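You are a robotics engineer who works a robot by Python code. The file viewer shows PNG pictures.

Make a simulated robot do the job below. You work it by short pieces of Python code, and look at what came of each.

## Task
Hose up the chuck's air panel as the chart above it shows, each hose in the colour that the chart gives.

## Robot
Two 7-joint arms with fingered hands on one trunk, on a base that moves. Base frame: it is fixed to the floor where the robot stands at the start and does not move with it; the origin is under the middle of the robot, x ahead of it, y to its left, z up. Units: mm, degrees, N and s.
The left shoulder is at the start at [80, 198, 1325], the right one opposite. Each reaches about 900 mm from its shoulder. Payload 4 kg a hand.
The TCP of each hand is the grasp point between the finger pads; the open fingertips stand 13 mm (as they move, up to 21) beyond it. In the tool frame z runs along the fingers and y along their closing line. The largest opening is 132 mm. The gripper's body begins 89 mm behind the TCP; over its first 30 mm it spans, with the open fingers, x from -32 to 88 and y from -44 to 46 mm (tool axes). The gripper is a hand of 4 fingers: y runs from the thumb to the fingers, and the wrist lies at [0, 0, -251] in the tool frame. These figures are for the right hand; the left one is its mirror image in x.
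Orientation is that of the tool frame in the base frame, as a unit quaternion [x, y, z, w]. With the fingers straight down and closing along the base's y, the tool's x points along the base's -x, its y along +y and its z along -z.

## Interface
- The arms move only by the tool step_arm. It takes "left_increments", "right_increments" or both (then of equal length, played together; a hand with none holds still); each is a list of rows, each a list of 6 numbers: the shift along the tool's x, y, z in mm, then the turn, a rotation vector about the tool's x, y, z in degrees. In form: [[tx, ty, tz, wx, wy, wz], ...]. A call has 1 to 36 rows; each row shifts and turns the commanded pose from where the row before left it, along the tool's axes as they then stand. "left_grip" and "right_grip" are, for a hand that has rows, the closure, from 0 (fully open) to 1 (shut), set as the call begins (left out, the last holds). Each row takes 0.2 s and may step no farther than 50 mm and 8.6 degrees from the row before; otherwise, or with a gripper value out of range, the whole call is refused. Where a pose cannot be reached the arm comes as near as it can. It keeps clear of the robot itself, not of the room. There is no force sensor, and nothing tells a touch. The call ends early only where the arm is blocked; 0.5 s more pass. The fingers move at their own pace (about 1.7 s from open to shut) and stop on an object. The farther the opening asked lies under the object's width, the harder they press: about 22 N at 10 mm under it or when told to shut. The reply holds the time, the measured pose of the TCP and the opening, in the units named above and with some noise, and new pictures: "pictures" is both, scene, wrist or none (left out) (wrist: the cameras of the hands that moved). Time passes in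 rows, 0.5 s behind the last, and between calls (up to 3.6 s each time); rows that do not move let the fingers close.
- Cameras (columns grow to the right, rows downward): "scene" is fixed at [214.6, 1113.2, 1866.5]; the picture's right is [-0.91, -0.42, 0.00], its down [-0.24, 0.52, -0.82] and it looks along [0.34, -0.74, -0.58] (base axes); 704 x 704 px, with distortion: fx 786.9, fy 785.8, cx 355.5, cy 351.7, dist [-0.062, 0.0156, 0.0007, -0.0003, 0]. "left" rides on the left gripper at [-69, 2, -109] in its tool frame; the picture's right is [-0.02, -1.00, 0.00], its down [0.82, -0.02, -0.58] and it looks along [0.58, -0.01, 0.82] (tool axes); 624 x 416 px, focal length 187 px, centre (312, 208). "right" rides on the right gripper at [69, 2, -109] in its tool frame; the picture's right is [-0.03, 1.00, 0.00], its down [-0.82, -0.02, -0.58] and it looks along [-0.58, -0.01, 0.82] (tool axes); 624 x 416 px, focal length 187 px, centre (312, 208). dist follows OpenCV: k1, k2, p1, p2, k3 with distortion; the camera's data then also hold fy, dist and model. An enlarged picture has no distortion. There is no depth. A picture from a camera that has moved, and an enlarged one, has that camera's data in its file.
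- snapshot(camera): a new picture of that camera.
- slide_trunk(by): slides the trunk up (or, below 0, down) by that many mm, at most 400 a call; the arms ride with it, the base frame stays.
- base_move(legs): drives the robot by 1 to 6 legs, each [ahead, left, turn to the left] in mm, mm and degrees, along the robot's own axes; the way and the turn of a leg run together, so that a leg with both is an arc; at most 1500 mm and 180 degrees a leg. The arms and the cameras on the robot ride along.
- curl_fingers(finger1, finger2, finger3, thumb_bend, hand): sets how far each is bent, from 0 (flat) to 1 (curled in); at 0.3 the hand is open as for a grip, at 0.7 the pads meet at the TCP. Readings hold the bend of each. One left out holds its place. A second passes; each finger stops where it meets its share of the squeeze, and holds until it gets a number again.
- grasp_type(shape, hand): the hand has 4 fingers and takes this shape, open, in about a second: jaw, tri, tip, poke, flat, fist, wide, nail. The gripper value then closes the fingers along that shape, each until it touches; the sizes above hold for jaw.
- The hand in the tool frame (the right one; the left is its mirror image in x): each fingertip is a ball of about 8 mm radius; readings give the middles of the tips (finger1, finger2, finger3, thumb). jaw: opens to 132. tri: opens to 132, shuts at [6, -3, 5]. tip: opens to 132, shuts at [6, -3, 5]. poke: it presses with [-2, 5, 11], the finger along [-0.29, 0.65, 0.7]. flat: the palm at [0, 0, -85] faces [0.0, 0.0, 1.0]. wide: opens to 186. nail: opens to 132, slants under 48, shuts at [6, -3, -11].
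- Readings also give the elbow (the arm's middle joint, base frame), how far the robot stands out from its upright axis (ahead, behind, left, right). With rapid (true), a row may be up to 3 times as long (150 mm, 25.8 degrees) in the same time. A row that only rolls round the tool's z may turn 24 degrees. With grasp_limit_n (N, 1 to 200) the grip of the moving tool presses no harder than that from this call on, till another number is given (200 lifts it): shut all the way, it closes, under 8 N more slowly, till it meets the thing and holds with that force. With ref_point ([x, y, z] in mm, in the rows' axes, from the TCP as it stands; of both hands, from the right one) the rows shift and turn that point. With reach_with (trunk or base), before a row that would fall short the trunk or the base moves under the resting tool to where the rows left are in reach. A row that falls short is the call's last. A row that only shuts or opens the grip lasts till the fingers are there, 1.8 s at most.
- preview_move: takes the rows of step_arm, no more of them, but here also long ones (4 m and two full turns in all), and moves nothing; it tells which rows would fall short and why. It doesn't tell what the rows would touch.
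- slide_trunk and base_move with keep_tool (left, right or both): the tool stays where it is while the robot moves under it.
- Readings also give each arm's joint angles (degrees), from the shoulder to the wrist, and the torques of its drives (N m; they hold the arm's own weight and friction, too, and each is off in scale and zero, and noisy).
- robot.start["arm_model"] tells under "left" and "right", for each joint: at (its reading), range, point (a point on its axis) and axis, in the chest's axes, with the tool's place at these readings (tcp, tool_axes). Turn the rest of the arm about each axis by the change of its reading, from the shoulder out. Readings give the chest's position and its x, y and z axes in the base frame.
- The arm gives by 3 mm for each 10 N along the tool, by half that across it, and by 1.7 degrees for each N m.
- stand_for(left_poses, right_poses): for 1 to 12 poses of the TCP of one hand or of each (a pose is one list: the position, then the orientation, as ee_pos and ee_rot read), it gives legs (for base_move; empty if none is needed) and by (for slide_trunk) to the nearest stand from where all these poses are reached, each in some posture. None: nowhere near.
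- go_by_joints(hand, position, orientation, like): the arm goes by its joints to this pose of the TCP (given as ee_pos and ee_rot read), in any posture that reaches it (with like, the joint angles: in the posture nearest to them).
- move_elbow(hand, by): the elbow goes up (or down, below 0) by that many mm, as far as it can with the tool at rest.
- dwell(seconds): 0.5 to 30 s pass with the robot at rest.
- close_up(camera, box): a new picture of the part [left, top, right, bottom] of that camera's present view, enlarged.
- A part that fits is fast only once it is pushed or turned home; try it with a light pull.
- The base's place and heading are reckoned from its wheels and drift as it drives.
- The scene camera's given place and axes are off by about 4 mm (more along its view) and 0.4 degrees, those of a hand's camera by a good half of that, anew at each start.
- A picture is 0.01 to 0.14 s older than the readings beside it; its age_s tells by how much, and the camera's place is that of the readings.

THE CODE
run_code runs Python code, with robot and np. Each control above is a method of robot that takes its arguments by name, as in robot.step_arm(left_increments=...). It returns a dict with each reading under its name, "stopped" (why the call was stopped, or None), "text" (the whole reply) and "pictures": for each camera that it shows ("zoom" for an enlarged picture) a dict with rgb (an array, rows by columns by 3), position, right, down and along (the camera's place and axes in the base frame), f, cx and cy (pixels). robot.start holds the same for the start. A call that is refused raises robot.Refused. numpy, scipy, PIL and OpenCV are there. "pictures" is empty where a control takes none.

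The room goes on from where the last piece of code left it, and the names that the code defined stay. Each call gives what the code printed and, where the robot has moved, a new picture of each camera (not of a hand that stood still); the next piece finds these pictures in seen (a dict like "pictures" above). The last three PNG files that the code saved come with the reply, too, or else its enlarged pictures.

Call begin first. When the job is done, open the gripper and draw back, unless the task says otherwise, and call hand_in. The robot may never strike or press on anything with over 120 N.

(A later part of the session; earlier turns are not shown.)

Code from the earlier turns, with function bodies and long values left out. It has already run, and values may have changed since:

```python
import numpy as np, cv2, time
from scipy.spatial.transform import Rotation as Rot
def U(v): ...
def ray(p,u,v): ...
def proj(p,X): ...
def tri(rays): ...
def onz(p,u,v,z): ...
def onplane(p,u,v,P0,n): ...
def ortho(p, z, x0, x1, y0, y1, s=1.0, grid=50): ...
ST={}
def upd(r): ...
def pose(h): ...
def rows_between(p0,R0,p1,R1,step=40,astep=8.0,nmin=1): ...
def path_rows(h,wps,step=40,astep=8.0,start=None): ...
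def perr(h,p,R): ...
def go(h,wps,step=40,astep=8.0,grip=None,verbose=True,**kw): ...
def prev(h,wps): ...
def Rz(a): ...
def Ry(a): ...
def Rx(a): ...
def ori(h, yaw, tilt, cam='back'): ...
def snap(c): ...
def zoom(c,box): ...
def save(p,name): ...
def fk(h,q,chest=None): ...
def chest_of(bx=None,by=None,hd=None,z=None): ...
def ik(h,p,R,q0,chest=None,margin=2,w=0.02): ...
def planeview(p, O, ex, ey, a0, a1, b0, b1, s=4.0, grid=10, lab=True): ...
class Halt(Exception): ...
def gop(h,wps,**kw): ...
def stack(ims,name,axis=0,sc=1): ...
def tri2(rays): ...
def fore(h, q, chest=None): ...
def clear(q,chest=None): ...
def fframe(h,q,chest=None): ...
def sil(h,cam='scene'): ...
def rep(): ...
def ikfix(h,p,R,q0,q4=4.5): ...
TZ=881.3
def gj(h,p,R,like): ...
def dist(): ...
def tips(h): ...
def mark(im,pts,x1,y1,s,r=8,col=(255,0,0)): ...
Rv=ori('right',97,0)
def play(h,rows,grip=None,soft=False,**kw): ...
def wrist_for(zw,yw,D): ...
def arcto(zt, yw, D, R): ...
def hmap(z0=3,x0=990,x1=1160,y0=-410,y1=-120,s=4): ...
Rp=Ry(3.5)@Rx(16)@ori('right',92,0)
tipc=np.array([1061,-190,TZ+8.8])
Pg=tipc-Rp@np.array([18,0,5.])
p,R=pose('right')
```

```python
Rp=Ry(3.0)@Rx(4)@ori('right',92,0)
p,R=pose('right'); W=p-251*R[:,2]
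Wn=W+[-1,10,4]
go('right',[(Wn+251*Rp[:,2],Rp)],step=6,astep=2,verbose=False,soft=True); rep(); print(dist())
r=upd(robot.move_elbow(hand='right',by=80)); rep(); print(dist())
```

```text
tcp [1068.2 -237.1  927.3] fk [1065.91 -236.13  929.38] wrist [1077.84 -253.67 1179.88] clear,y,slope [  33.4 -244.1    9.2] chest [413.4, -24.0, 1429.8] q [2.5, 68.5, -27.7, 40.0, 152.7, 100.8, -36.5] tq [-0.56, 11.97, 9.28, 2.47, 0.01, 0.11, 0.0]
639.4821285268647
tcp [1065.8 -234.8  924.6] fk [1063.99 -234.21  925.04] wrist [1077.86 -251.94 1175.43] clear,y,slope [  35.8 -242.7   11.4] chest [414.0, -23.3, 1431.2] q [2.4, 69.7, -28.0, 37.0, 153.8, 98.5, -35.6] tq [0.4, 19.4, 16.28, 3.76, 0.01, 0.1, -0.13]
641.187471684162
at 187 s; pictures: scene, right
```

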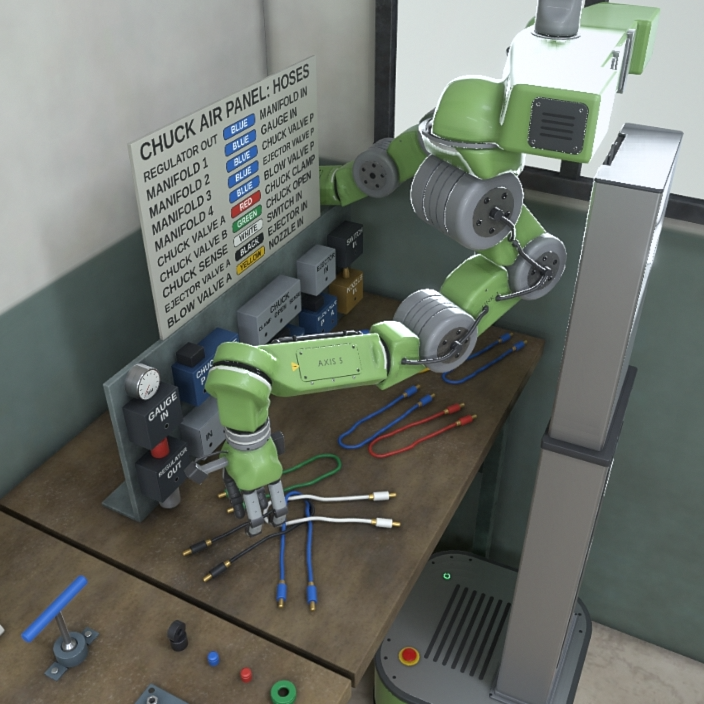

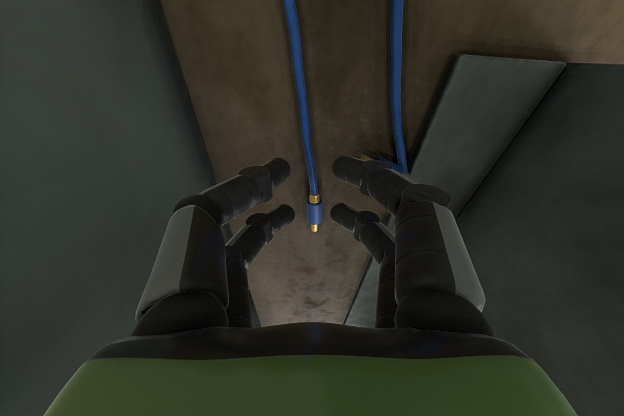

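```python
p,R=pose('right')
r=play('right',[list(map(float,R.T@np.array([3.5,0,1.])))+[0,0,0]],soft=True); rep(); print(dist())
for i in range(2):
    r=upd(robot.move_elbow(hand='right',by=80)); rep(); print(dist())
```

```text
tcp [1066.3 -234.1  927.1] fk [1068.24 -235.5   926.78] wrist [1082.47 -253.18 1177.16] clear,y,slope [  37.7 -243.3   11.2] chest [416.4, -23.4, 1429.4] q [2.5, 69.5, -26.6, 36.0, 153.6, 98.9, -35.7] tq [0.59, 20.02, 15.93, 4.08, 0.02, 0.12, -0.08]
641.8849698692346
tcp [1068.7 -235.2  927. ] fk [1068.25 -236.86  927.49] wrist [1081.79 -254.56 1177.91] clear,y,slope [  69.7 -244.7   21.2] chest [414.8, -24.7, 1427.8] q [2.5, 79.4, -27.3, 16.8, 159.2, 85.7, -31.1] tq [0.48, 19.75, 16.5, 3.85, -0.05, 0.26, -0.09]
641.8213421311699
tcp [1068.7 -234.3  924.8] fk [1067.21 -235.81  925.3 ] wrist [1081.27 -253.52 1175.68] clear,y,slope [  70.2 -244.1   22.1] chest [414.4, -24.7, 1424.6] q [2.4, 79.8, -26.2, 14.4, 159.6, 84.7, -30.7] tq [0.32, 19.47, 17.12, 3.64, 0.02, 0.24, -0.08]
641.2823127900274
at 190 s; pictures: scene
```

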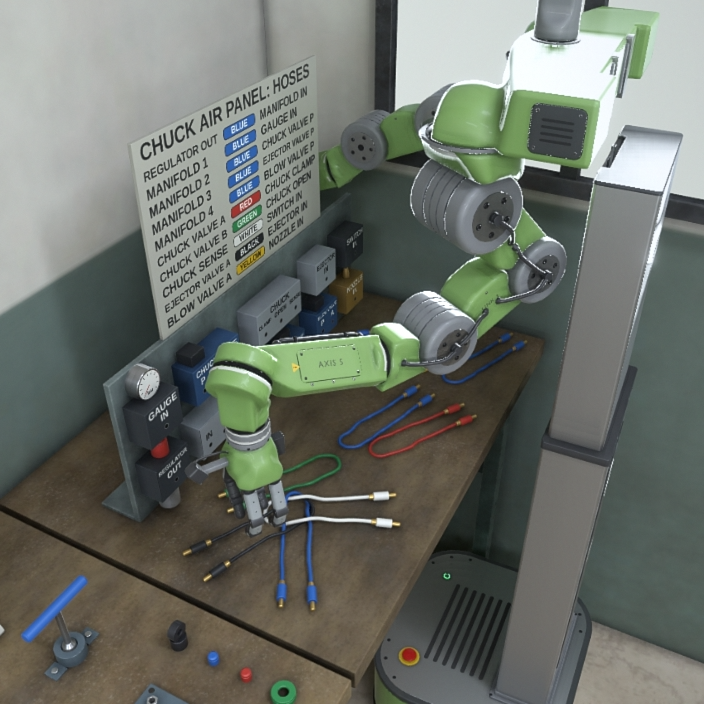

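```python
Rp=Ry(3.5)@Rx(3.5)@ori('right',91,0)
go('right',[([1062,-235,924],Rp)],step=3,verbose=False); rep(); print(dist())
for yt in (-230,-226,-222,-218,-215):
    go('right',[([1062,yt,924],Rp)],step=2,verbose=False); rep()
    if abs(ST['right_joint torques'][0]-0.3)>1.3 or ST['right_joint angles'][3]>16: print('check'); break
Z=hmap(6.5,x0=1010,x1=1110,y0=-260,y1=-150,s=8)
```

```text
tcp [1061.  -235.8  924.2] fk [1060.62 -236.28  924.71] wrist [1075.79 -251.09 1175.22] clear,y,slope [  79.6 -242.2   26.2] chest [414.8, -23.6, 1421.0] q [2.3, 84.6, -28.1, 7.4, 160.8, 79.8, -27.9] tq [0.19, 19.93, 16.74, 3.82, 0.04, 0.2, -0.04]
634.5933553860938
tcp [1062.7 -229.7  925.4] fk [1061.37 -229.51  925.27] wrist [1076.59 -244.36 1175.77] clear,y,slope [  81.2 -237.7   26.5] chest [414.2, -24.0, 1417.2] q [1.6, 84.8, -26.5, 5.3, 161.0, 79.4, -27.2] tq [0.75, 19.76, 17.2, 3.45, 0.0, 0.17, -0.16]
tcp [1060.4 -225.6  922.1] fk [1061.09 -226.5   924.08] wrist [1077.26 -243.38 1174.39] clear,y,slope [  79.1 -237.    26.1] chest [414.2, -24.0, 1417.2] q [1.5, 84.0, -26.0, 6.0, 161.2, 80.2, -27.0] tq [0.53, 19.89, 16.97, 3.53, 0.07, 0.07, -0.05]
tcp [1063.5 -221.9  923.8] fk [1061.97 -222.86  925.24] wrist [1075.66 -238.22 1175.79] clear,y,slope [  82.2 -233.5   27. ] chest [414.3, -24.0, 1417.2] q [1.0, 85.5, -27.1, 4.7, 161.6, 78.3, -26.3] tq [0.43, 20.56, 16.55, 3.1, 0.07, 0.1, -0.06]
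tcp [1062.3 -219.   925.9] fk [1060.3  -218.59  926.44] wrist [1075.91 -233.01 1176.94] clear,y,slope [  83.4 -229.9   27. ] chest [414.2, -23.9, 1417.2] q [0.5, 85.7, -27.1, 4.5, 161.2, 78.8, -25.9] tq [0.42, 19.74, 17.3, 3.81, -0.05, 0.2, -0.07]
tcp [1061.  -213.6  923.6] fk [1060.36 -214.53  924.5 ] wrist [1074.33 -230.   1175.03] clear,y,slope [  82.3 -227.8   27.5] chest [414.2, -24.0, 1417.2] q [0.2, 86.0, -27.6, 4.2, 161.9, 77.7, -25.3] tq [0.65, 20.11, 16.82, 3.7, -0.1, 0.22, -0.05]
[[1040.54 -231.08  918.83]
 [1039.25 -196.35  920.7 ]
 [1080.95 -194.8   918.25]
 [1082.27 -230.44  916.42]]
at 195 s; pictures: scene, right, map.png
```

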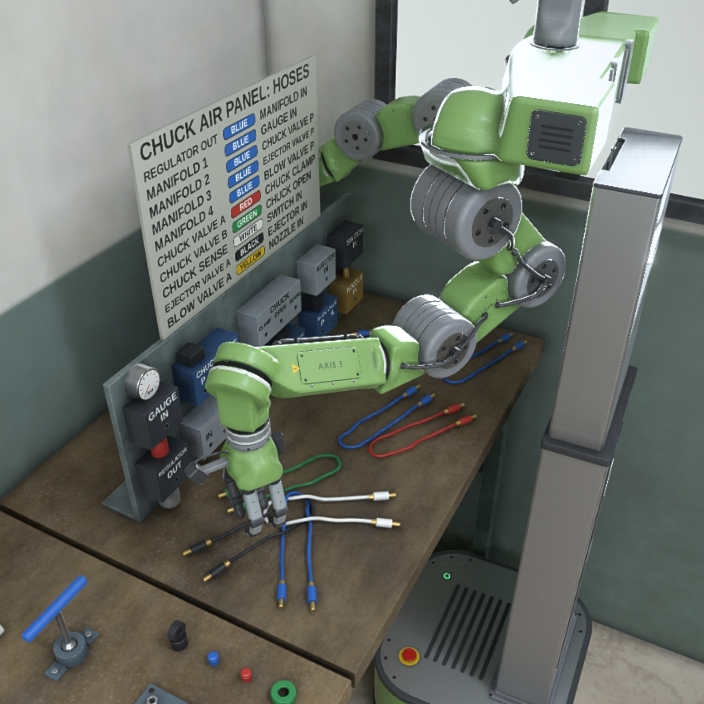

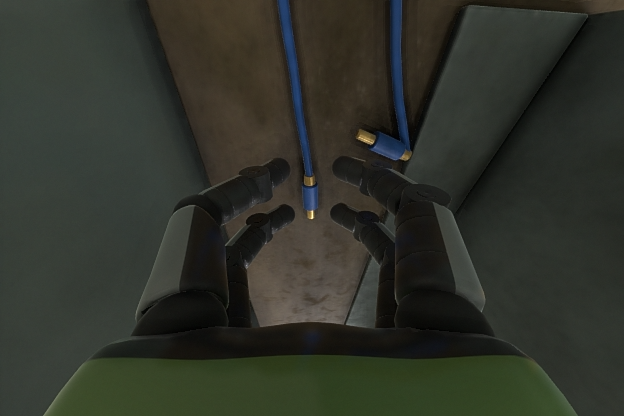

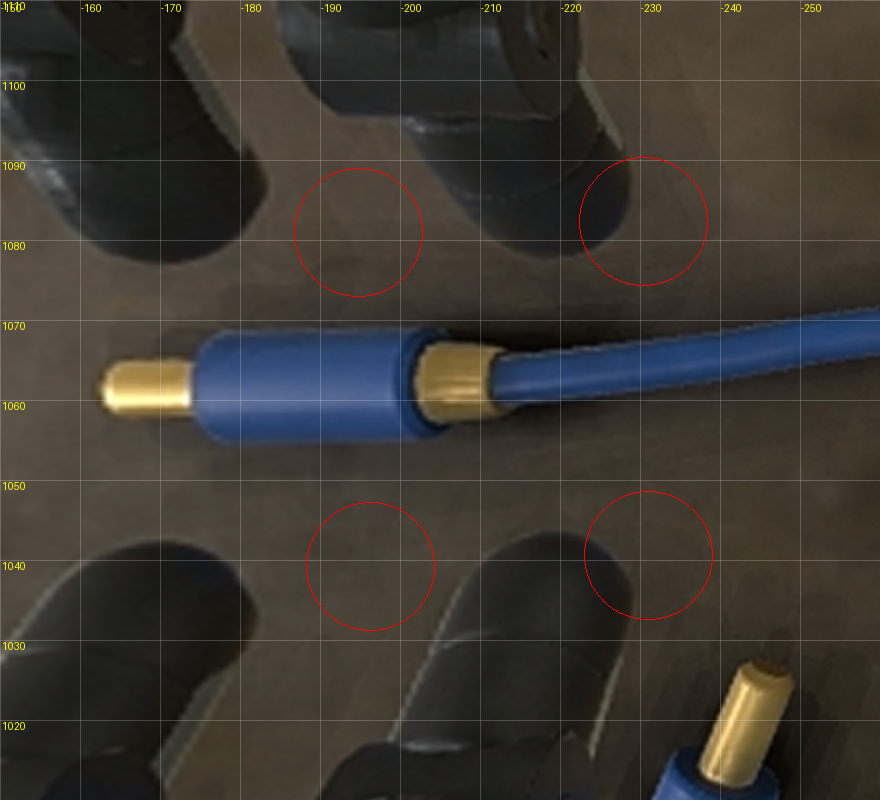

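```python
r=play('right',[[0]*6]*2,grip=0.83); 
r=upd(robot.slide_trunk(by=-28.5)); rep(); print(tips('right'))
r=play('right',[[0]*6]*4,grip=1.0,grasp_limit_n=15); rep(); print(ST['right_width'],ST['right_fingertips'])
Z1=zoom('right',[260,140,370,250])
r=upd(robot.slide_trunk(by=30)); rep(); print(ST['right_width'],ST['right_fingertips'])
Z2=zoom('right',[260,140,370,250])
```

```text
tcp [1061.7 -215.2  897.1] fk [1060.77 -215.16  896.76] wrist [1074.51 -230.   1147.34] clear,y,slope [  58.7 -227.5   27.7] chest [414.3, -23.0, 1390.0] q [0.3, 85.1, -25.6, 2.8, 161.9, 77.3, -25.2] tq [0.49, 18.13, 14.82, 3.14, -0.05, 0.25, -0.08]
[[1043.16 -233.13  891.88]
 [1041.48 -197.44  894.43]
 [1080.22 -196.38  892.64]
 [1080.53 -232.8   890.32]]
tcp [1062.6 -214.4  897.2] fk [1063.2  -214.76  898.8 ] wrist [1075.61 -229.99 1149.43] clear,y,slope [  60.1 -227.5   27.4] chest [414.3, -22.9, 1389.9] q [0.3, 85.2, -25.5, 2.9, 162.0, 77.3, -25.3] tq [0.65, 16.42, 13.22, 2.26, 0.0, 0.4, -0.15]
0.0 [[18.2, 9.3, 6.6], [-17.7, 9.9, 5.2], [-18.2, -10.8, 4.9], [18.3, -8.9, 7.2]]
tcp [1060.1 -213.9  923.2] fk [1059.72 -213.87  923.64] wrist [1074.2  -229.22 1174.15] clear,y,slope [  83.2 -227.    28.1] chest [414.4, -23.2, 1415.9] q [0.2, 85.4, -25.3, 1.9, 162.1, 77.1, -25.2] tq [0.65, 20.53, 16.97, 3.23, -0.04, 0.15, -0.13]
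0.0 [[18.2, 9.3, 6.6], [-18.9, 5.0, 4.3], [-17.2, -6.1, 4.2], [18.3, -8.9, 7.2]]
at 200 s; pictures: scene, right, 264_zoom.png, 266_zoom.png
```

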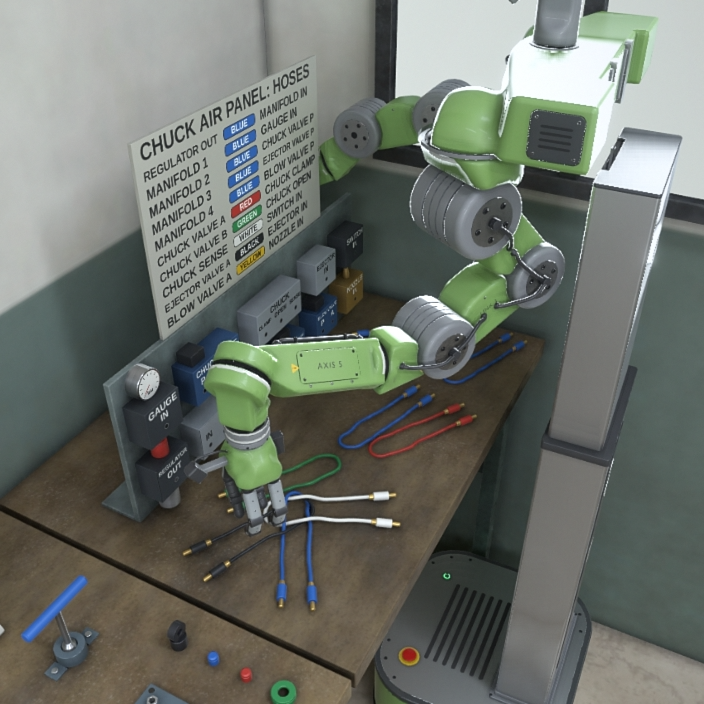

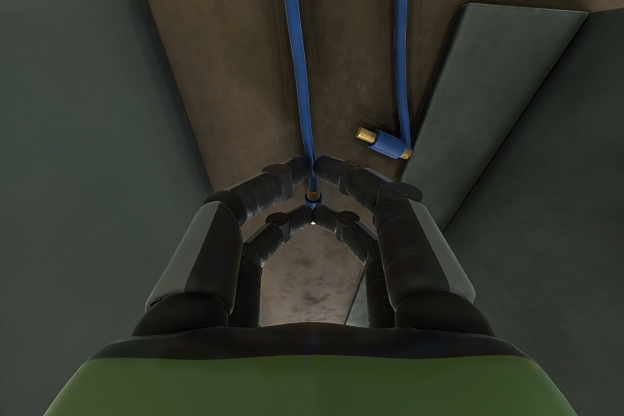

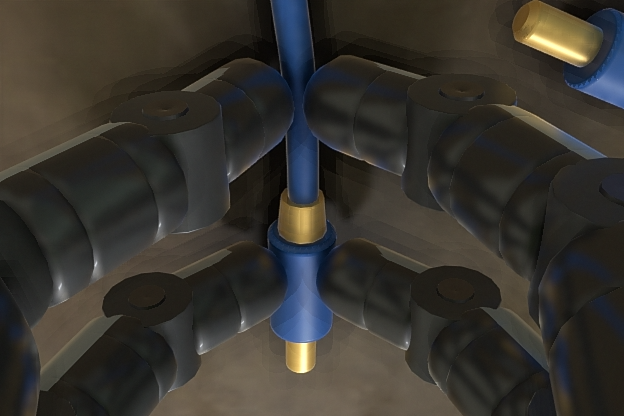

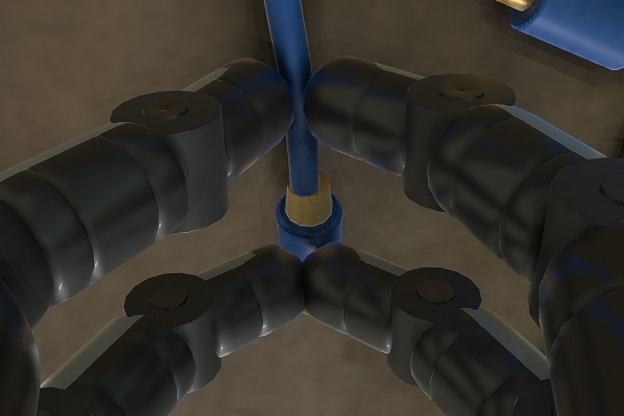

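```python
r=upd(robot.slide_trunk(by=13)); rep()
arcto(950,-245,638,Ry(2)@ori('right',91,0))
r=upd(robot.base_move(legs=[[-30,0,0]])); print(r['stopped'],r['robot x, y, heading']); rep()
Rv=ori('right',91,0)
for zt in (985,1020,1055):
    arcto(zt,-255,638.5,Rv); print(ST['right_fingertips'])
    if ST['right_joint angles'][3]>20: break
```

```text
tcp [1060.9 -214.8  937.3] fk [1059.65 -215.97  936.88] wrist [1073.55 -231.14 1187.43] clear,y,slope [  95.1 -228.7   28.3] chest [413.9, -24.1, 1426.8] q [0.3, 86.2, -25.8, 1.4, 162.2, 76.7, -25.1] tq [0.57, 20.12, 17.25, 3.1, 0.0, 0.2, -0.1]
tcp [1080.2 -244.5  950. ] fk [1079.24 -245.04  949.27] wrist [1088.5  -246.08 1200.5 ] clear,y,slope [  97.  -238.7   22.5] chest [414.1, -24.3, 1426.8] q [1.7, 81.6, -21.1, 7.1, 156.5, 82.5, -26.9] tq [0.61, 20.35, 17.5, 3.46, -0.18, 0.16, -0.08]
 dist 639.6
None [381.7, -24.6, -0.4]
tcp [1048.5 -244.1  951.4] fk [1047.31 -244.75  952.38] wrist [1055.62 -245.84 1203.64] clear,y,slope [  87.8 -239.6   22.7] chest [381.3, -23.6, 1427.9] q [1.7, 82.1, -21.4, 6.6, 156.7, 82.0, -26.7] tq [0.57, 20.37, 17.07, 3.77, -0.16, 0.1, -0.11]
tcp [1069.2 -252.3  982.4] fk [1068.94 -255.17  983.85] wrist [1068.88 -255.32 1235.25] clear,y,slope [ 116.  -246.1   20.2] chest [384.7, -24.1, 1427.9] q [2.5, 85.3, -20.6, 5.2, 156.3, 82.7, -27.8] tq [0.79, 19.27, 18.26, 4.39, -0.18, 0.36, -0.1]
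 dist 638.3
[[17.8, 8.7, 7.4], [-17.8, 4.8, 3.8], [-18.2, -6.2, 2.3], [17.5, -8.0, 7.0]]
tcp [1080.  -253.1 1020.7] fk [1079.51 -255.17 1022.08] wrist [1079.54 -255.81 1273.48] clear,y,slope [ 146.7 -246.    16.7] chest [384.3, -24.0, 1427.8] q [2.5, 88.0, -18.8, 4.2, 154.7, 87.2, -29.5] tq [0.47, 20.57, 18.13, 3.94, -0.12, 0.14, -0.16]
 dist 638.6
[[17.8, 8.7, 7.4], [-18.8, 5.8, 4.2], [-18.1, -6.1, 4.1], [17.5, -8.0, 7.0]]
tcp [1089.7 -253.4 1053.9] fk [1087.91 -254.35 1054.63] wrist [1087.42 -252.84 1306.02] clear,y,slope [ 171.8 -243.6   13.6] chest [384.4, -23.9, 1427.8] q [2.2, 90.1, -17.2, 3.6, 152.7, 91.0, -30.6] tq [0.34, 20.86, 19.19, 4.29, -0.13, 0.21, -0.11]
 dist 639.0
[[17.8, 8.7, 7.4], [-18.8, 5.8, 4.2], [-18.1, -6.1, 4.1], [17.5, -8.0, 7.0]]
at 209 s; pictures: scene, right, left
```

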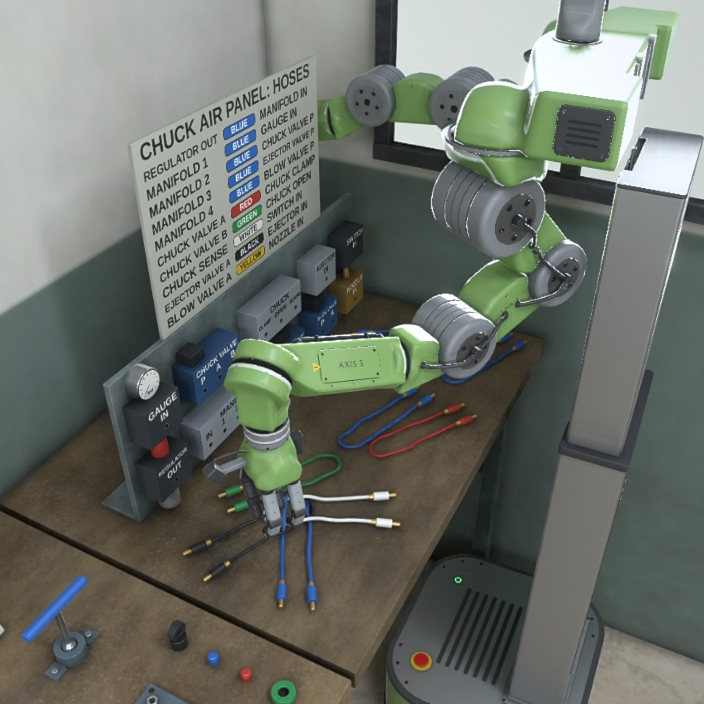

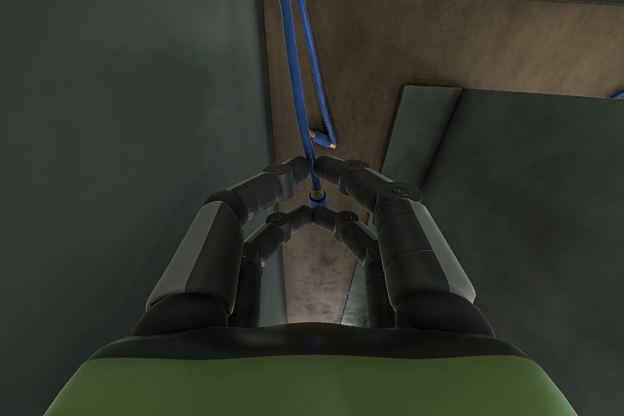

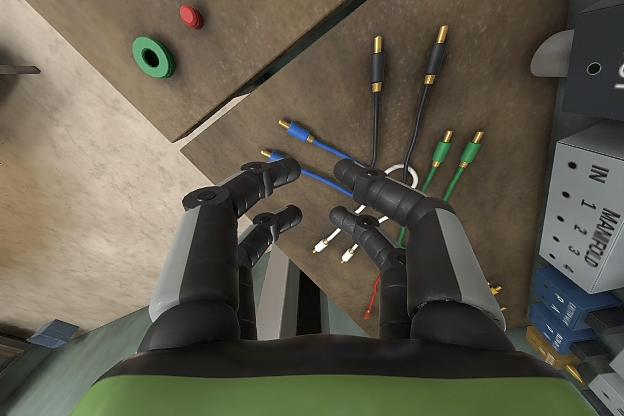

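```python
r=upd(robot.base_move(legs=[[-40,10,0]])); print(r['stopped'],r['robot x, y, heading']); rep()
arcto(1090,-245,641,Rv); arcto(1125,-245,643.5,Rv); print(ST['right_fingertips'])
r=upd(robot.move_elbow(hand='right',by=-60)); rep(); print(dist())
```

```text
None [339.4, -12.0, -0.4]
tcp [1046.5 -243.7 1057.6] fk [1045.24 -242.84 1059.4 ] wrist [1043.73 -241.47 1310.8 ] clear,y,slope [ 166.7 -234.3   13.8] chest [341.1, -12.3, 1429.2] q [2.2, 90.8, -17.5, 2.8, 153.0, 90.4, -30.4] tq [0.22, 21.19, 18.18, 3.56, -0.08, 0.03, -0.12]
tcp [1055.6 -246.8 1088.5] fk [1054.96 -247.84 1088.77] wrist [1055.11 -248.37 1340.17] clear,y,slope [ 189.2 -239.5    9.8] chest [345.5, -14.4, 1427.1] q [2.6, 91.7, -15.2, 3.8, 151.0, 96.2, -33.3] tq [0.7, 21.45, 18.38, 4.12, 0.0, 0.08, -0.04]
 dist 640.1
tcp [1065.  -242.5 1121.9] fk [1063.78 -244.59 1122.56] wrist [1064.25 -245.5  1373.96] clear,y,slope [ 204.9 -237.     2.4] chest [345.6, -14.4, 1427.0] q [2.3, 89.2, -11.8, 10.3, 146.5, 106.3, -37.5] tq [0.71, 21.67, 19.6, 4.24, -0.16, 0.15, -0.11]
 dist 645.2
[[17.8, 8.7, 7.4], [-18.8, 5.8, 4.2], [-18.1, -6.1, 4.1], [17.5, -8.0, 7.0]]
tcp [1065.3 -242.8 1122. ] fk [1062.74 -243.19 1122.84] wrist [1063.06 -243.69 1374.24] clear,y,slope [ 178.4 -235.3   -6.3] chest [344.4, -12.6, 1425.6] q [2.3, 79.2, -7.0, 24.2, 139.9, 118.8, -44.0] tq [0.82, 21.89, 18.98, 4.19, -0.08, 0.06, -0.07]
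645.1033957599798
at 215 s; pictures: scene, right, left
```

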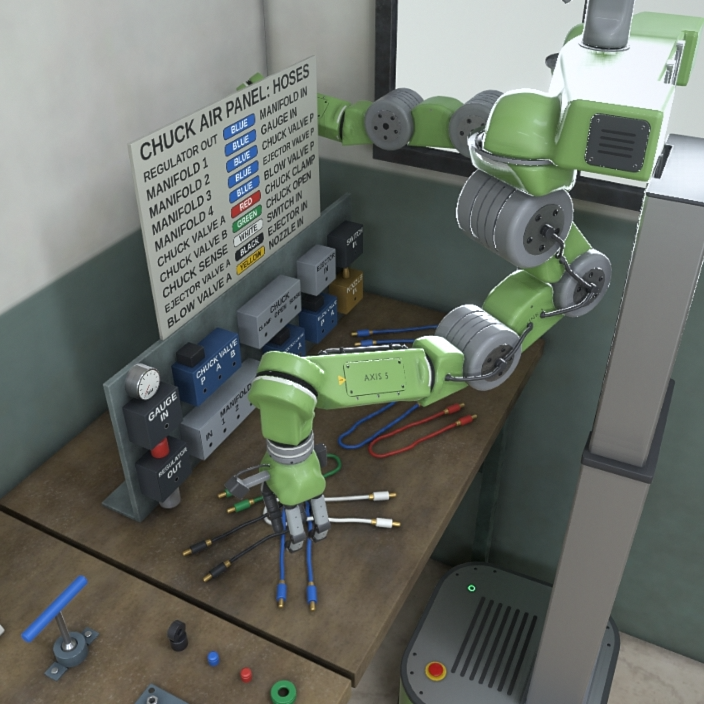

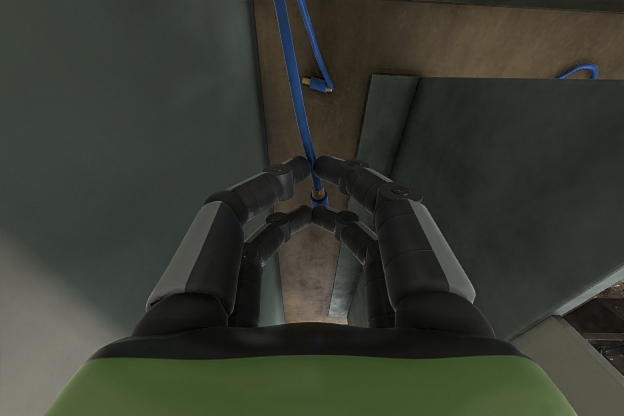

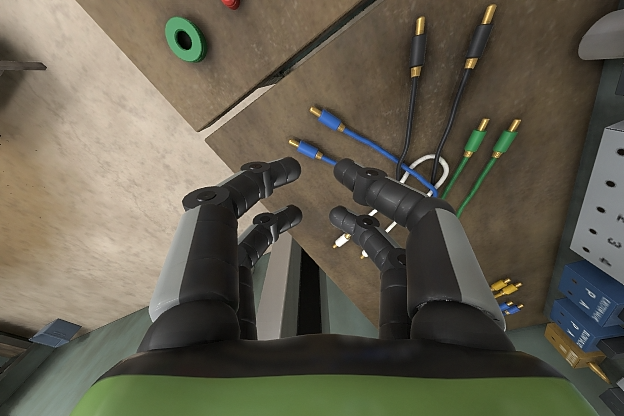

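```python
R9=ori('right',90,0)
r=gop('right',[([1040,-245,1140],Ry(-3)@R9)],step=8,astep=3); rep()
r=upd(robot.move_elbow(hand='right',by=-20)); rep()
w=[([1040,-245,1260],Ry(-20)@R9),([1040,-245,1400],Ry(-45)@R9)]
r=gop('right',w,step=15,astep=4); rep(); print(ST['right_fingertips'])
```

```text
right at [1038.4 -244.9 1140.8] err [-1.6  0.1  0.8] [ 0.   -0.08 -0.16] w 0.0 q [2.6, 55.4, 14.4, 43.2, 124.9, 141.8, -58.3]
tcp [1038.4 -244.9 1140.8] fk [1036.33 -244.74 1140.24] wrist [1022.78 -244.76 1391.27] clear,y,slope [ 148.1 -237.7  -22.9] chest [344.1, -12.5, 1425.6] q [2.6, 55.4, 14.4, 43.2, 124.9, 141.8, -58.3] tq [0.67, 20.21, 19.24, 3.88, -0.16, 0.16, -0.16]
tcp [1038.4 -245.8 1140.2] fk [1038.77 -246.23 1142.7 ] wrist [1025.14 -246.12 1393.73] clear,y,slope [ 146.9 -238.9  -23.6] chest [345.4, -13.8, 1421.3] q [2.6, 56.7, 13.1, 43.9, 123.8, 143.2, -59.3] tq [0.38, 19.86, 19.04, 4.5, -0.06, 0.04, -0.05]
right at [1039.  -243.6 1400.9] err [-1.   1.4  0.9] [-0.3  -0.08 -0.12] w 0.0 q [3.5, 44.2, 37.8, 75.1, 123.8, 146.5, -60.9]
tcp [1039.  -243.6 1400.9] fk [1037.4  -245.21 1401.19] wrist [ 859.53 -243.79 1578.84] clear,y,slope [ 188.9 -246.2  -67. ] chest [343.8, -13.6, 1420.2] q [3.5, 44.2, 37.8, 75.1, 123.8, 146.5, -60.9] tq [0.21, 16.57, 15.54, 2.79, 0.02, -0.24, -0.07]
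[[17.8, 8.7, 7.4], [-18.8, 5.8, 4.2], [-18.1, -6.1, 4.1], [17.5, -8.0, 7.0]]
at 222 s; pictures: scene, right
```

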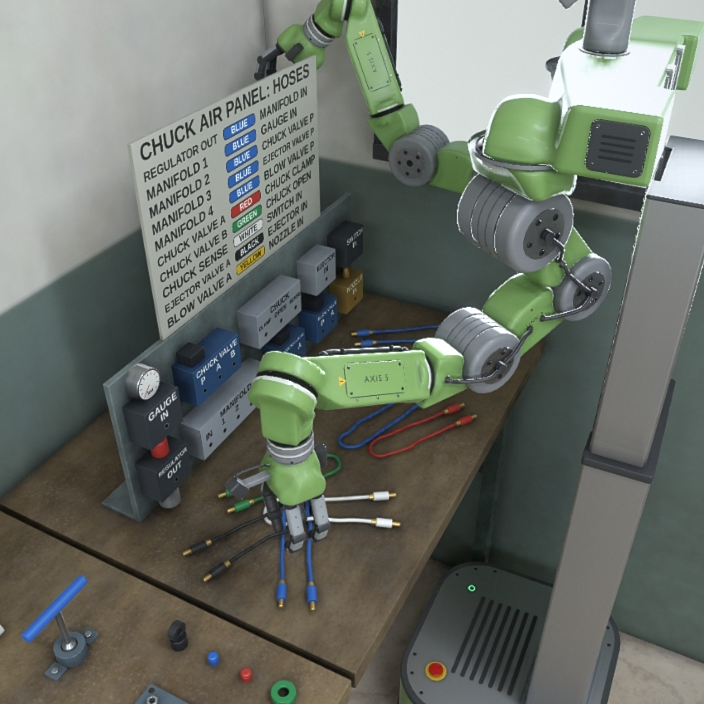

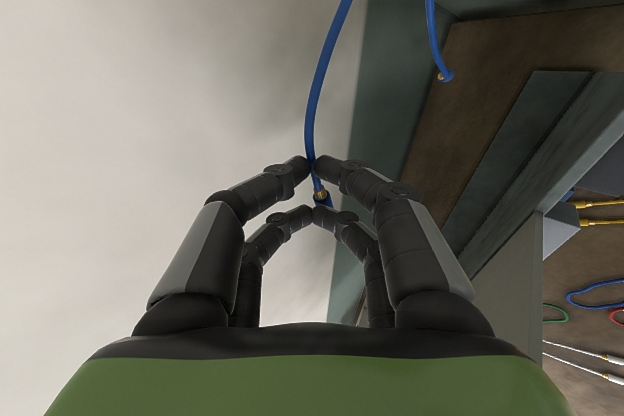

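```python
w=[([1040,-235,1520],Ry(-70)@R9),([1030,-225,1640],Ry(-88)@R9)]
r=gop('right',w,step=15,astep=4); rep(); print(ST['right_fingertips'])
upd(robot.dwell(seconds=2))
```

```text
right at [1030.7 -225.3 1640.5] err [ 0.7 -0.3  0.5] [ 0.17 -0.22  0.05] w 0.0 q [1.7, 54.7, 31.0, 91.6, 147.8, 108.1, -34.4]
tcp [1030.7 -225.3 1640.5] fk [1028.82 -225.97 1641.66] wrist [ 777.55 -226.46 1649.41] clear,y,slope [ 139.  -230.3  -87.3] chest [343.7, -13.4, 1420.2] q [1.7, 54.7, 31.0, 91.6, 147.8, 108.1, -34.4] tq [0.68, 16.57, 12.59, 1.22, 0.03, -0.54, -0.1]
[[17.8, 8.7, 7.4], [-18.1, 4.6, 3.4], [-18.7, -4.4, 3.9], [17.5, -8.0, 7.0]]
at 231 s; pictures: scene, right
```

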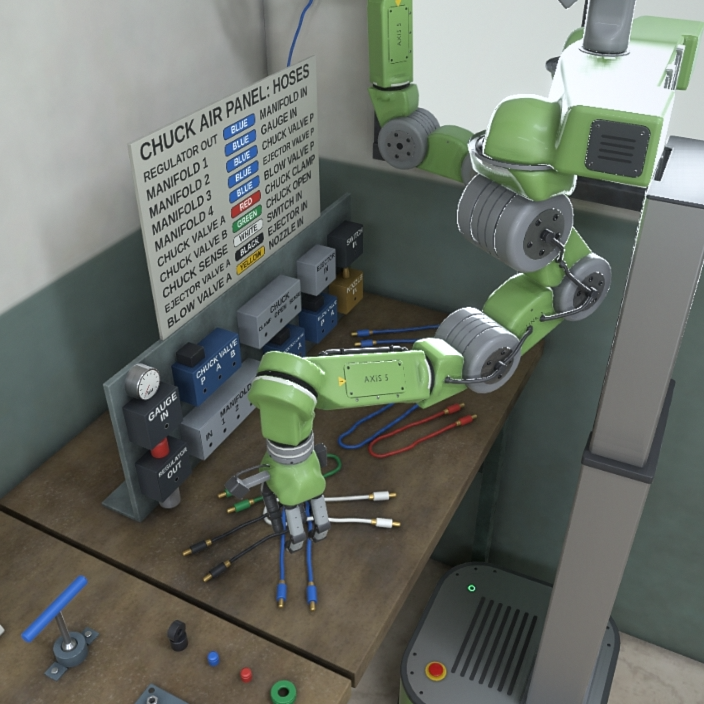

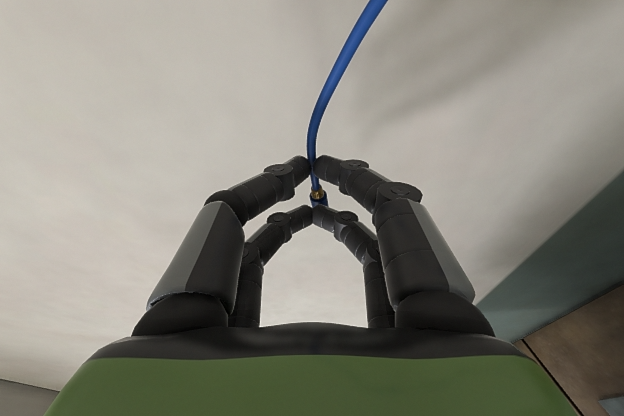

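```python
s=snap('scene')
for uv in [(311,2),(297,35),(289,63)]: print(onplane(s,*uv,[1035,0,0],np.array([1.,0,0])))
r=gop('right',[([1030,-212,1660],None)],step=8)
r=upd(robot.base_move(legs=[[-90,0,0]])); print(r['stopped'],r['robot x, y, heading']); rep(); print(ST['right_fingertips'])
```

```text
[1035.   -433.13 1530.16]
[1035.   -367.47 1476.97]
[1035.   -329.01 1429.18]
right at [1030.5 -210.1 1659.6] err [ 0.5  1.9 -0.4] [0. 0. 0.] w 0.0 q [-0.5, 57.9, 31.7, 88.6, 145.0, 109.3, -35.0]
None [248.6, -13.0, -0.9]
tcp [ 929.7 -211.9 1665.4] fk [ 926.46 -211.95 1666.4 ] wrist [ 675.16 -212.4  1673.27] clear,y,slope [ 230.4 -212.3  -88.7] chest [245.2, -12.6, 1420.4] q [-0.5, 58.0, 31.9, 88.5, 144.8, 109.8, -35.3] tq [0.44, 16.32, 12.18, 1.11, -0.01, -0.46, -0.13]
[[17.8, 8.7, 7.4], [-18.1, 4.6, 3.4], [-18.7, -4.4, 3.9], [17.5, -8.0, 7.0]]
at 238 s; pictures: scene, right, left
```

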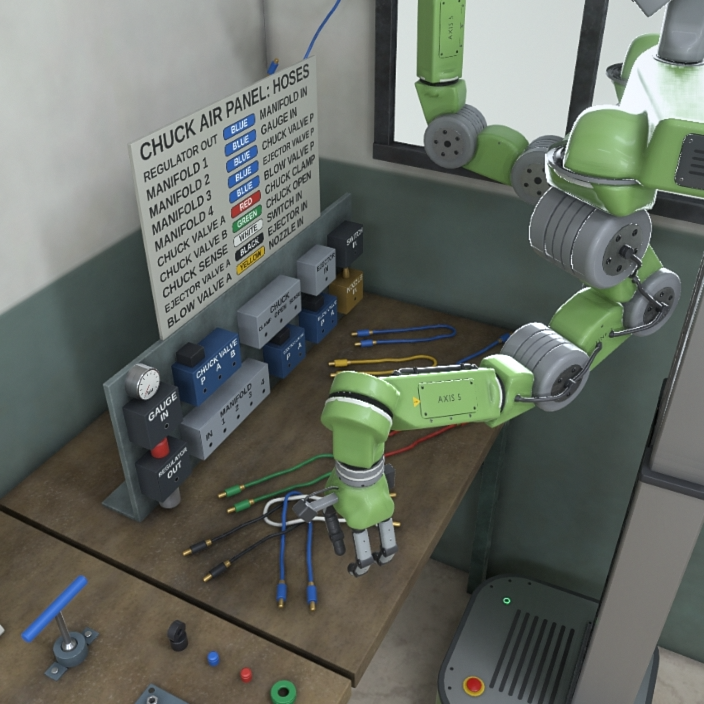

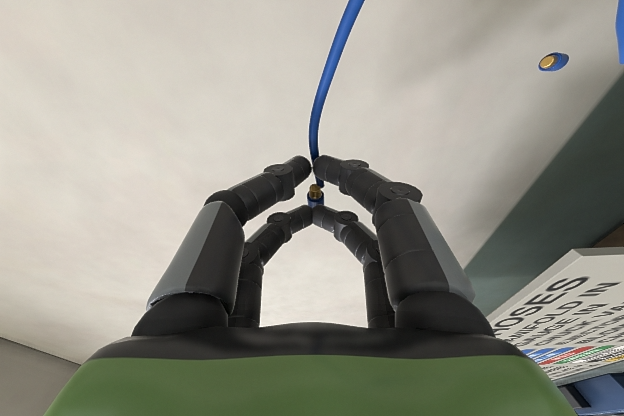

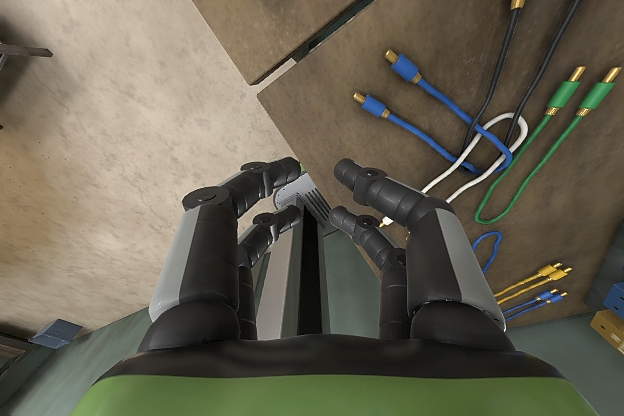

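```python
a=snap('right'); s1=zoom('scene',[220,0,420,200])
upd(robot.dwell(seconds=0.5)); b=snap('right'); s2=zoom('scene',[220,0,420,200])
upd(robot.dwell(seconds=2)); c=snap('right'); s3=zoom('scene',[220,0,420,200])
print(ST['right_fingertips'])
_=stack([stack([a,b,c],None,1),stack([cv2.resize(s['rgb'],(624,624)) for s in (s1,s2,s3)],None,1)],'two.png')
```

```text
[[17.8, 8.7, 7.4], [-18.1, 4.6, 3.4], [-18.5, -4.9, 2.8], [17.5, -8.0, 7.0]]
at 245 s; pictures: scene, right, left, two.png
```

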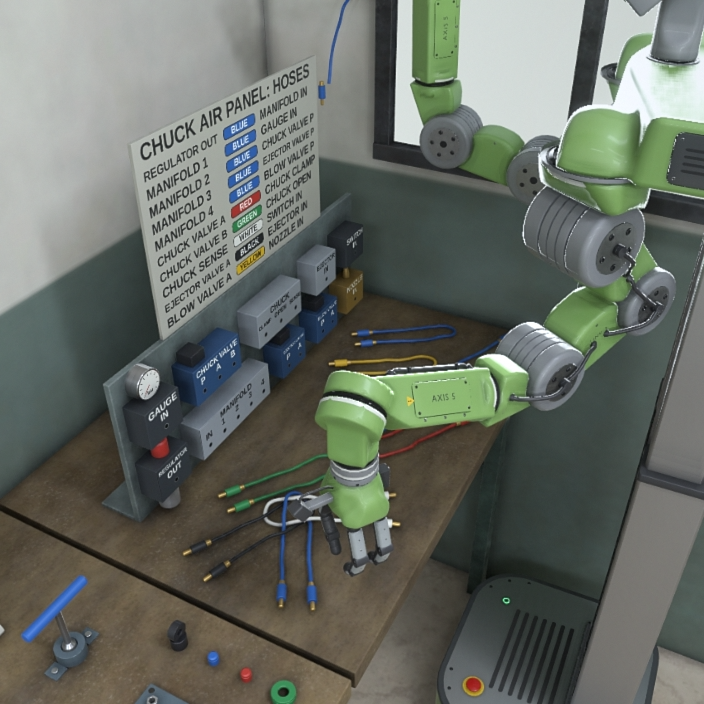

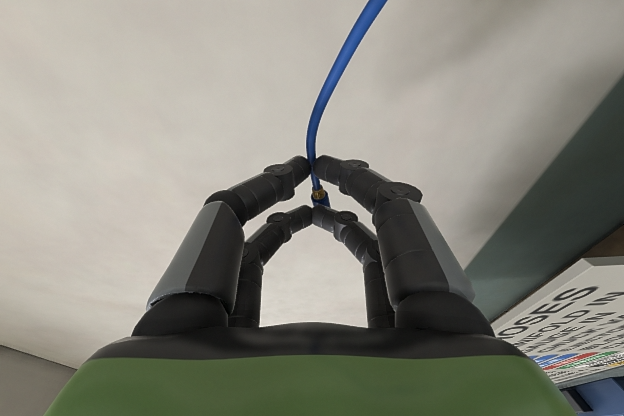

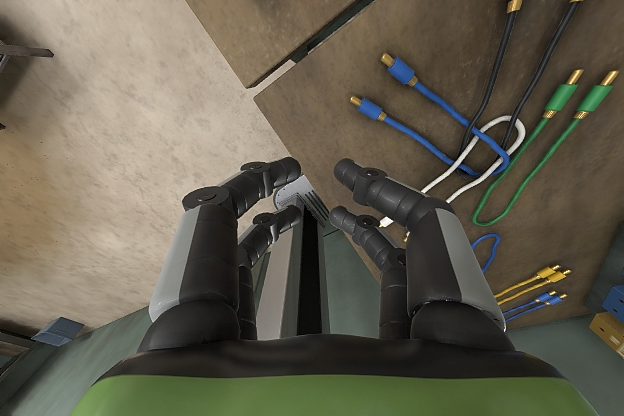

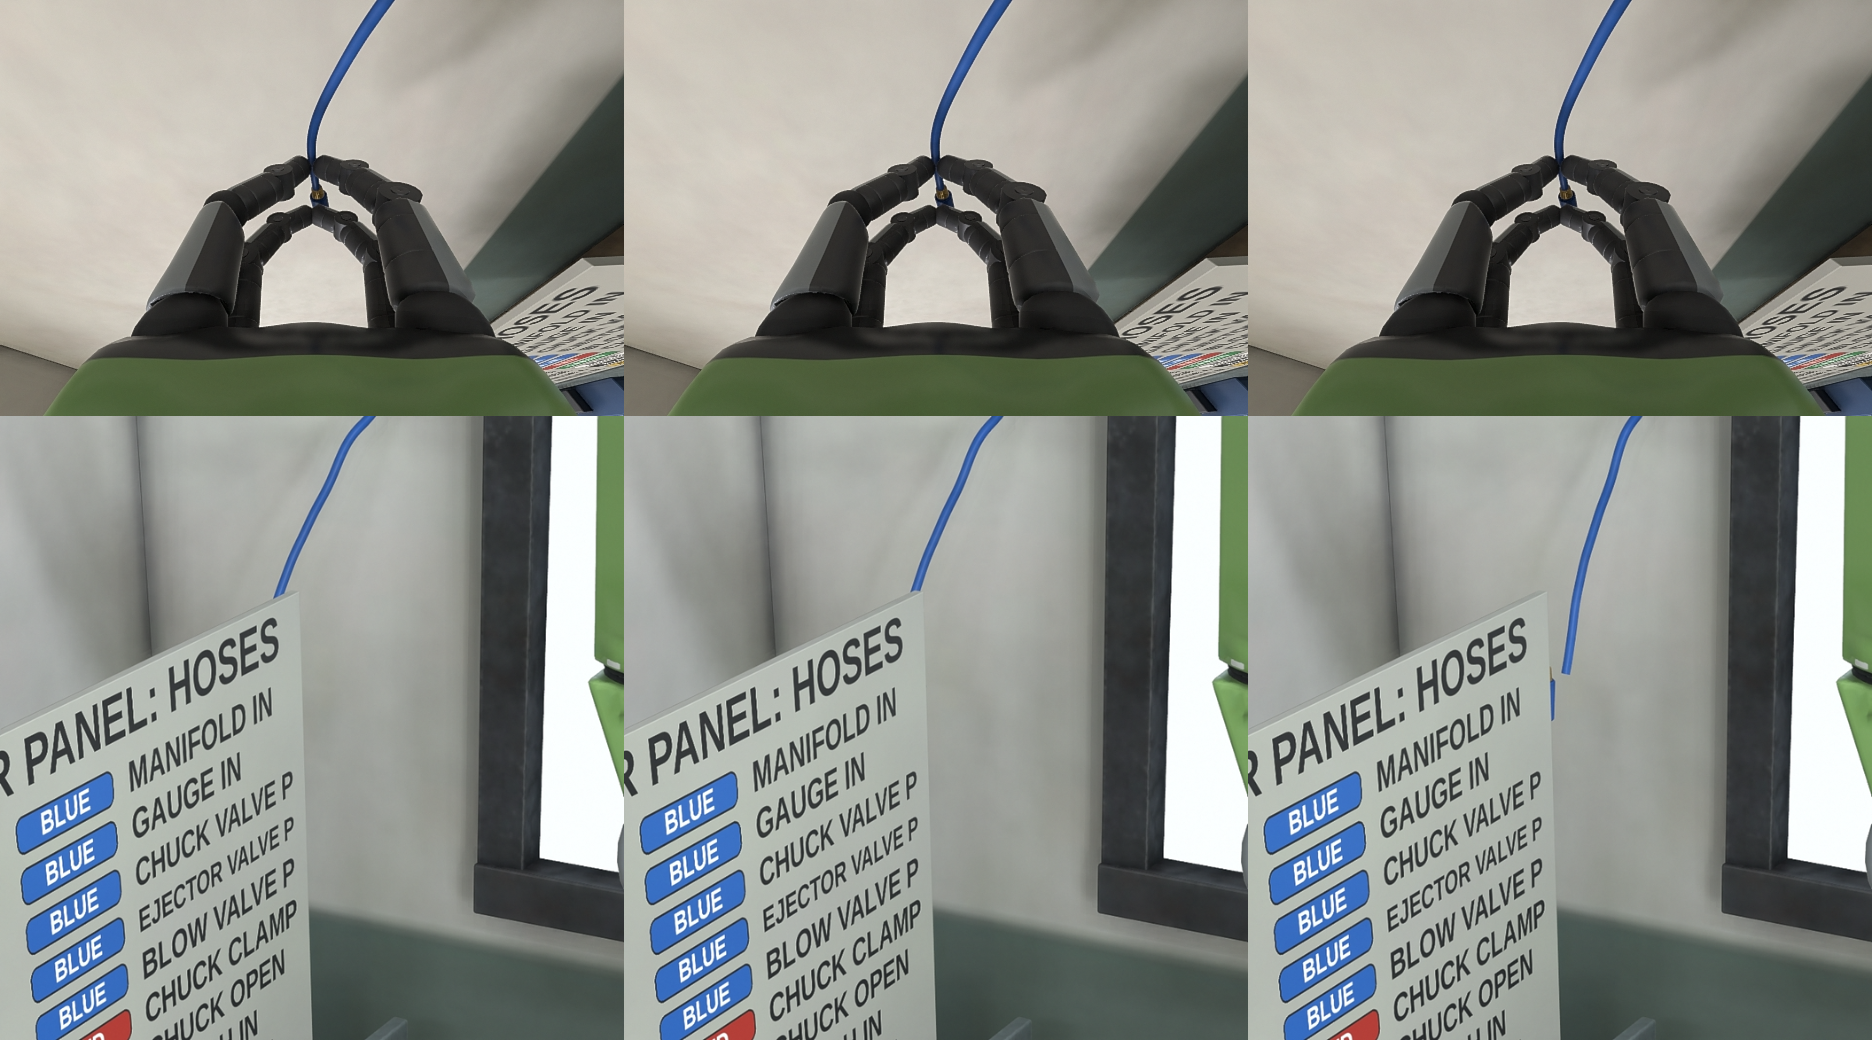

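```python
Rr=Rx(35)@Ry(-88)@R9
r=gop('right',[([930,-205,1670],Rr)],step=8,astep=3); rep()
r=gop('right',[([850,-205,1660],Rx(35)@Ry(-80)@R9)],step=8,astep=3); rep(); print(ST['right_fingertips'])
```

```text
right at [ 931.  -205.3 1669.6] err [ 1.  -0.3 -0.4] [-0.01 -0.5  -0.01] w 0.0 q [-0.7, 59.3, 30.6, 90.5, 144.7, 111.4, -1.3]
tcp [ 931.  -205.3 1669.6] fk [ 928.   -206.55 1670.95] wrist [ 676.69 -211.02 1675.36] clear,y,slope [-214.4 -220.3  -89.6] chest [254.0, -12.5, 1420.2] q [-0.7, 59.3, 30.6, 90.5, 144.7, 111.4, -1.3] tq [0.39, 16.22, 12.39, 1.41, -0.09, -0.51, -0.13]
right at [ 848.9 -206.3 1660.4] err [-1.1 -1.3  0.4] [-0.15  0.02 -0.31] w 0.0 q [3.3, 54.8, 46.0, 90.5, 135.3, 140.8, -17.3]
tcp [ 848.9 -206.3 1660.4] fk [ 847.21 -205.81 1660.71] wrist [ 599.53 -229.48 1696.67] clear,y,slope [-187.7 -249.8  -78.7] chest [252.9, -11.9, 1420.4] q [3.3, 54.8, 46.0, 90.5, 135.3, 140.8, -17.3] tq [0.29, 14.88, 10.2, -0.18, -0.11, -0.31, -0.19]
[[17.8, 8.5, 7.6], [-18.1, 4.6, 3.4], [-18.5, -4.9, 2.8], [17.5, -8.0, 7.0]]
at 255 s; pictures: scene, right
```

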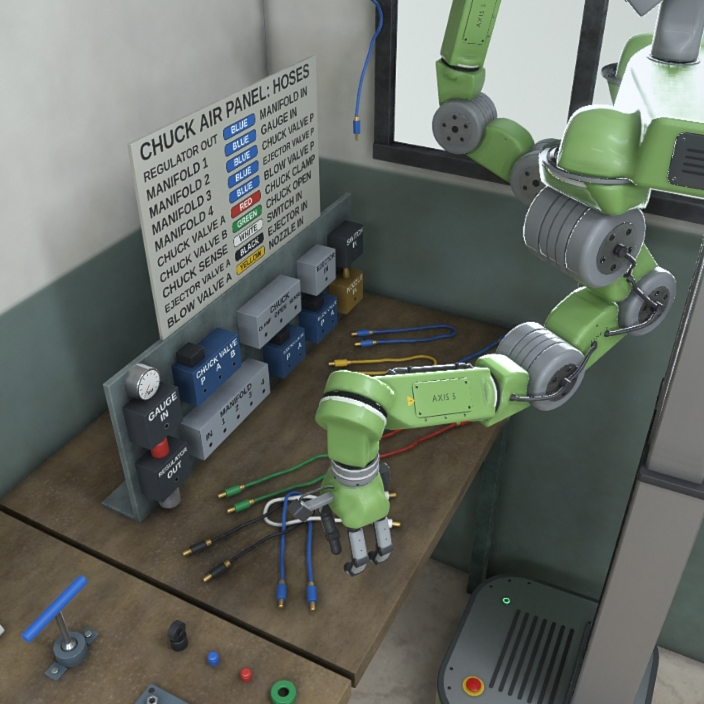

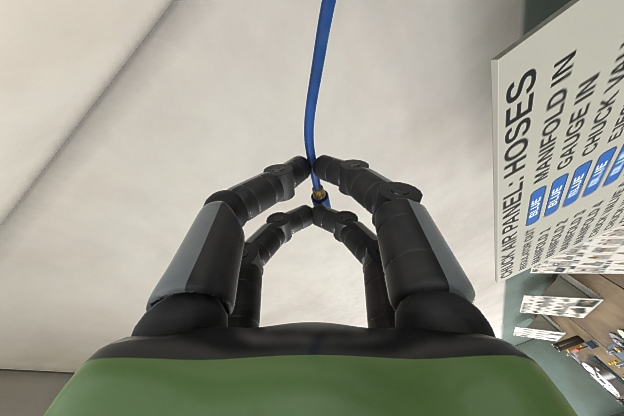

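```python
w=[([820,-120,1600],Rx(20)@Ry(-72)@R9),([790,40,1470],Ry(-55)@R9),([775,130,1300],Ry(-28)@R9)]
r=gop('right',w,step=12,astep=3); rep(); print(ST['right_fingertips'])
upd(robot.dwell(seconds=2));
```

```text
right at [ 772.2  131.  1299.9] err [-2.8  1.  -0.1] [-0.16 -0.07  0.29] w 0.0 q [-47.0, 23.7, 70.3, 42.5, 94.0, 152.6, -30.9]
tcp [ 772.2  131.  1299.9] fk [ 770.79  129.68 1302.08] wrist [ 652.49  129.81 1523.91] clear,y,slope [493.6 383.6 -46.4] chest [252.9, -10.6, 1433.8] q [-47.0, 23.7, 70.3, 42.5, 94.0, 152.6, -30.9] tq [0.93, 15.01, 17.66, 3.85, -0.22, -0.28, -0.15]
[[17.8, 8.5, 7.6], [-18.1, 4.6, 3.4], [-18.2, -6.3, 3.8], [17.5, -8.0, 7.0]]
at 268 s; pictures: scene, right
```

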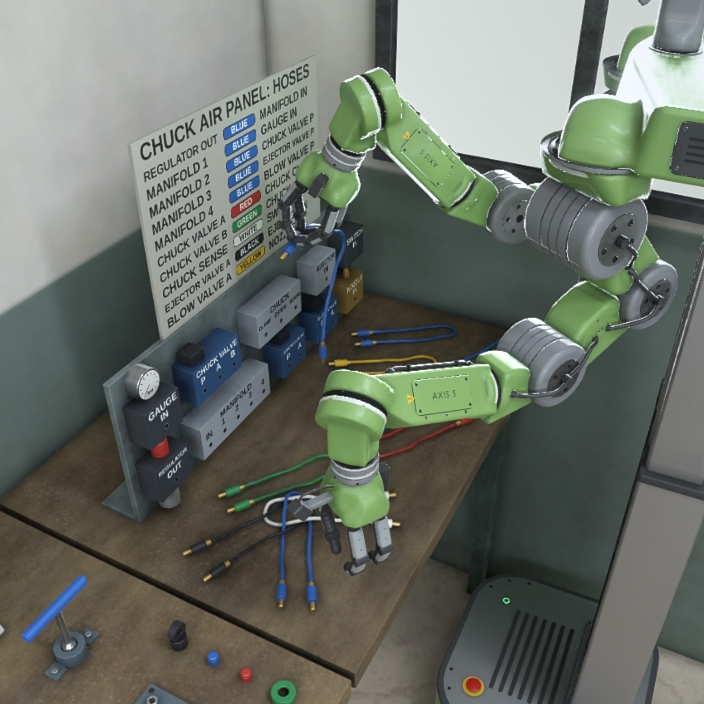

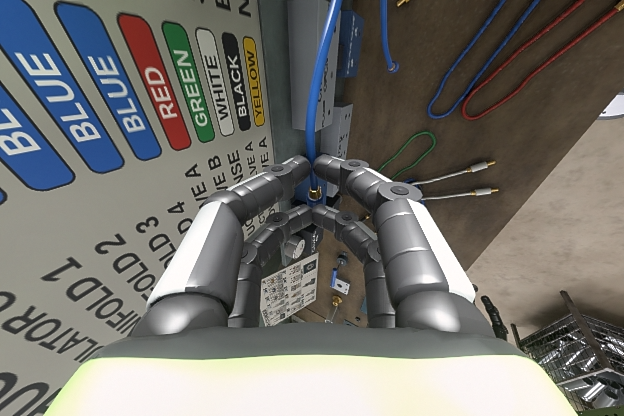

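```python
w=[([768,170,1180],Ry(-10)@R9),([765,185,1050],R9),([765,185,905],R9)]
r=gop('right',w,step=12,astep=3); print(ST['right_fingertips'])
r=play('right',[[0]*6]*3,grip=0.8,grasp_limit_n=200)
r=gop('right',[([750,150,1030],None)],step=25)
```

```text
right hand would fall short: row 3 (row 3: the arm is stretched; short by 10.0 mm and 0.0 degrees; the last pose is in reach with the trunk moved by -50.0 mm; with reach_with the robot looks for a place from which the rows are in reach)
right fingertips at the last pose, as now bent (base frame): [[755.0, 170.0, 895.0], [759.0, 206.0, 898.0], [770.0, 206.0, 898.0], [772.0, 170.0, 895.0]]
Traceback (most recent call last):
  File "code69", line 3, in <module>
    r=gop('right',w,step=12,astep=3); print(ST['right_fingertips'])
Halt: preview
at 270 s; pictures: scene
```

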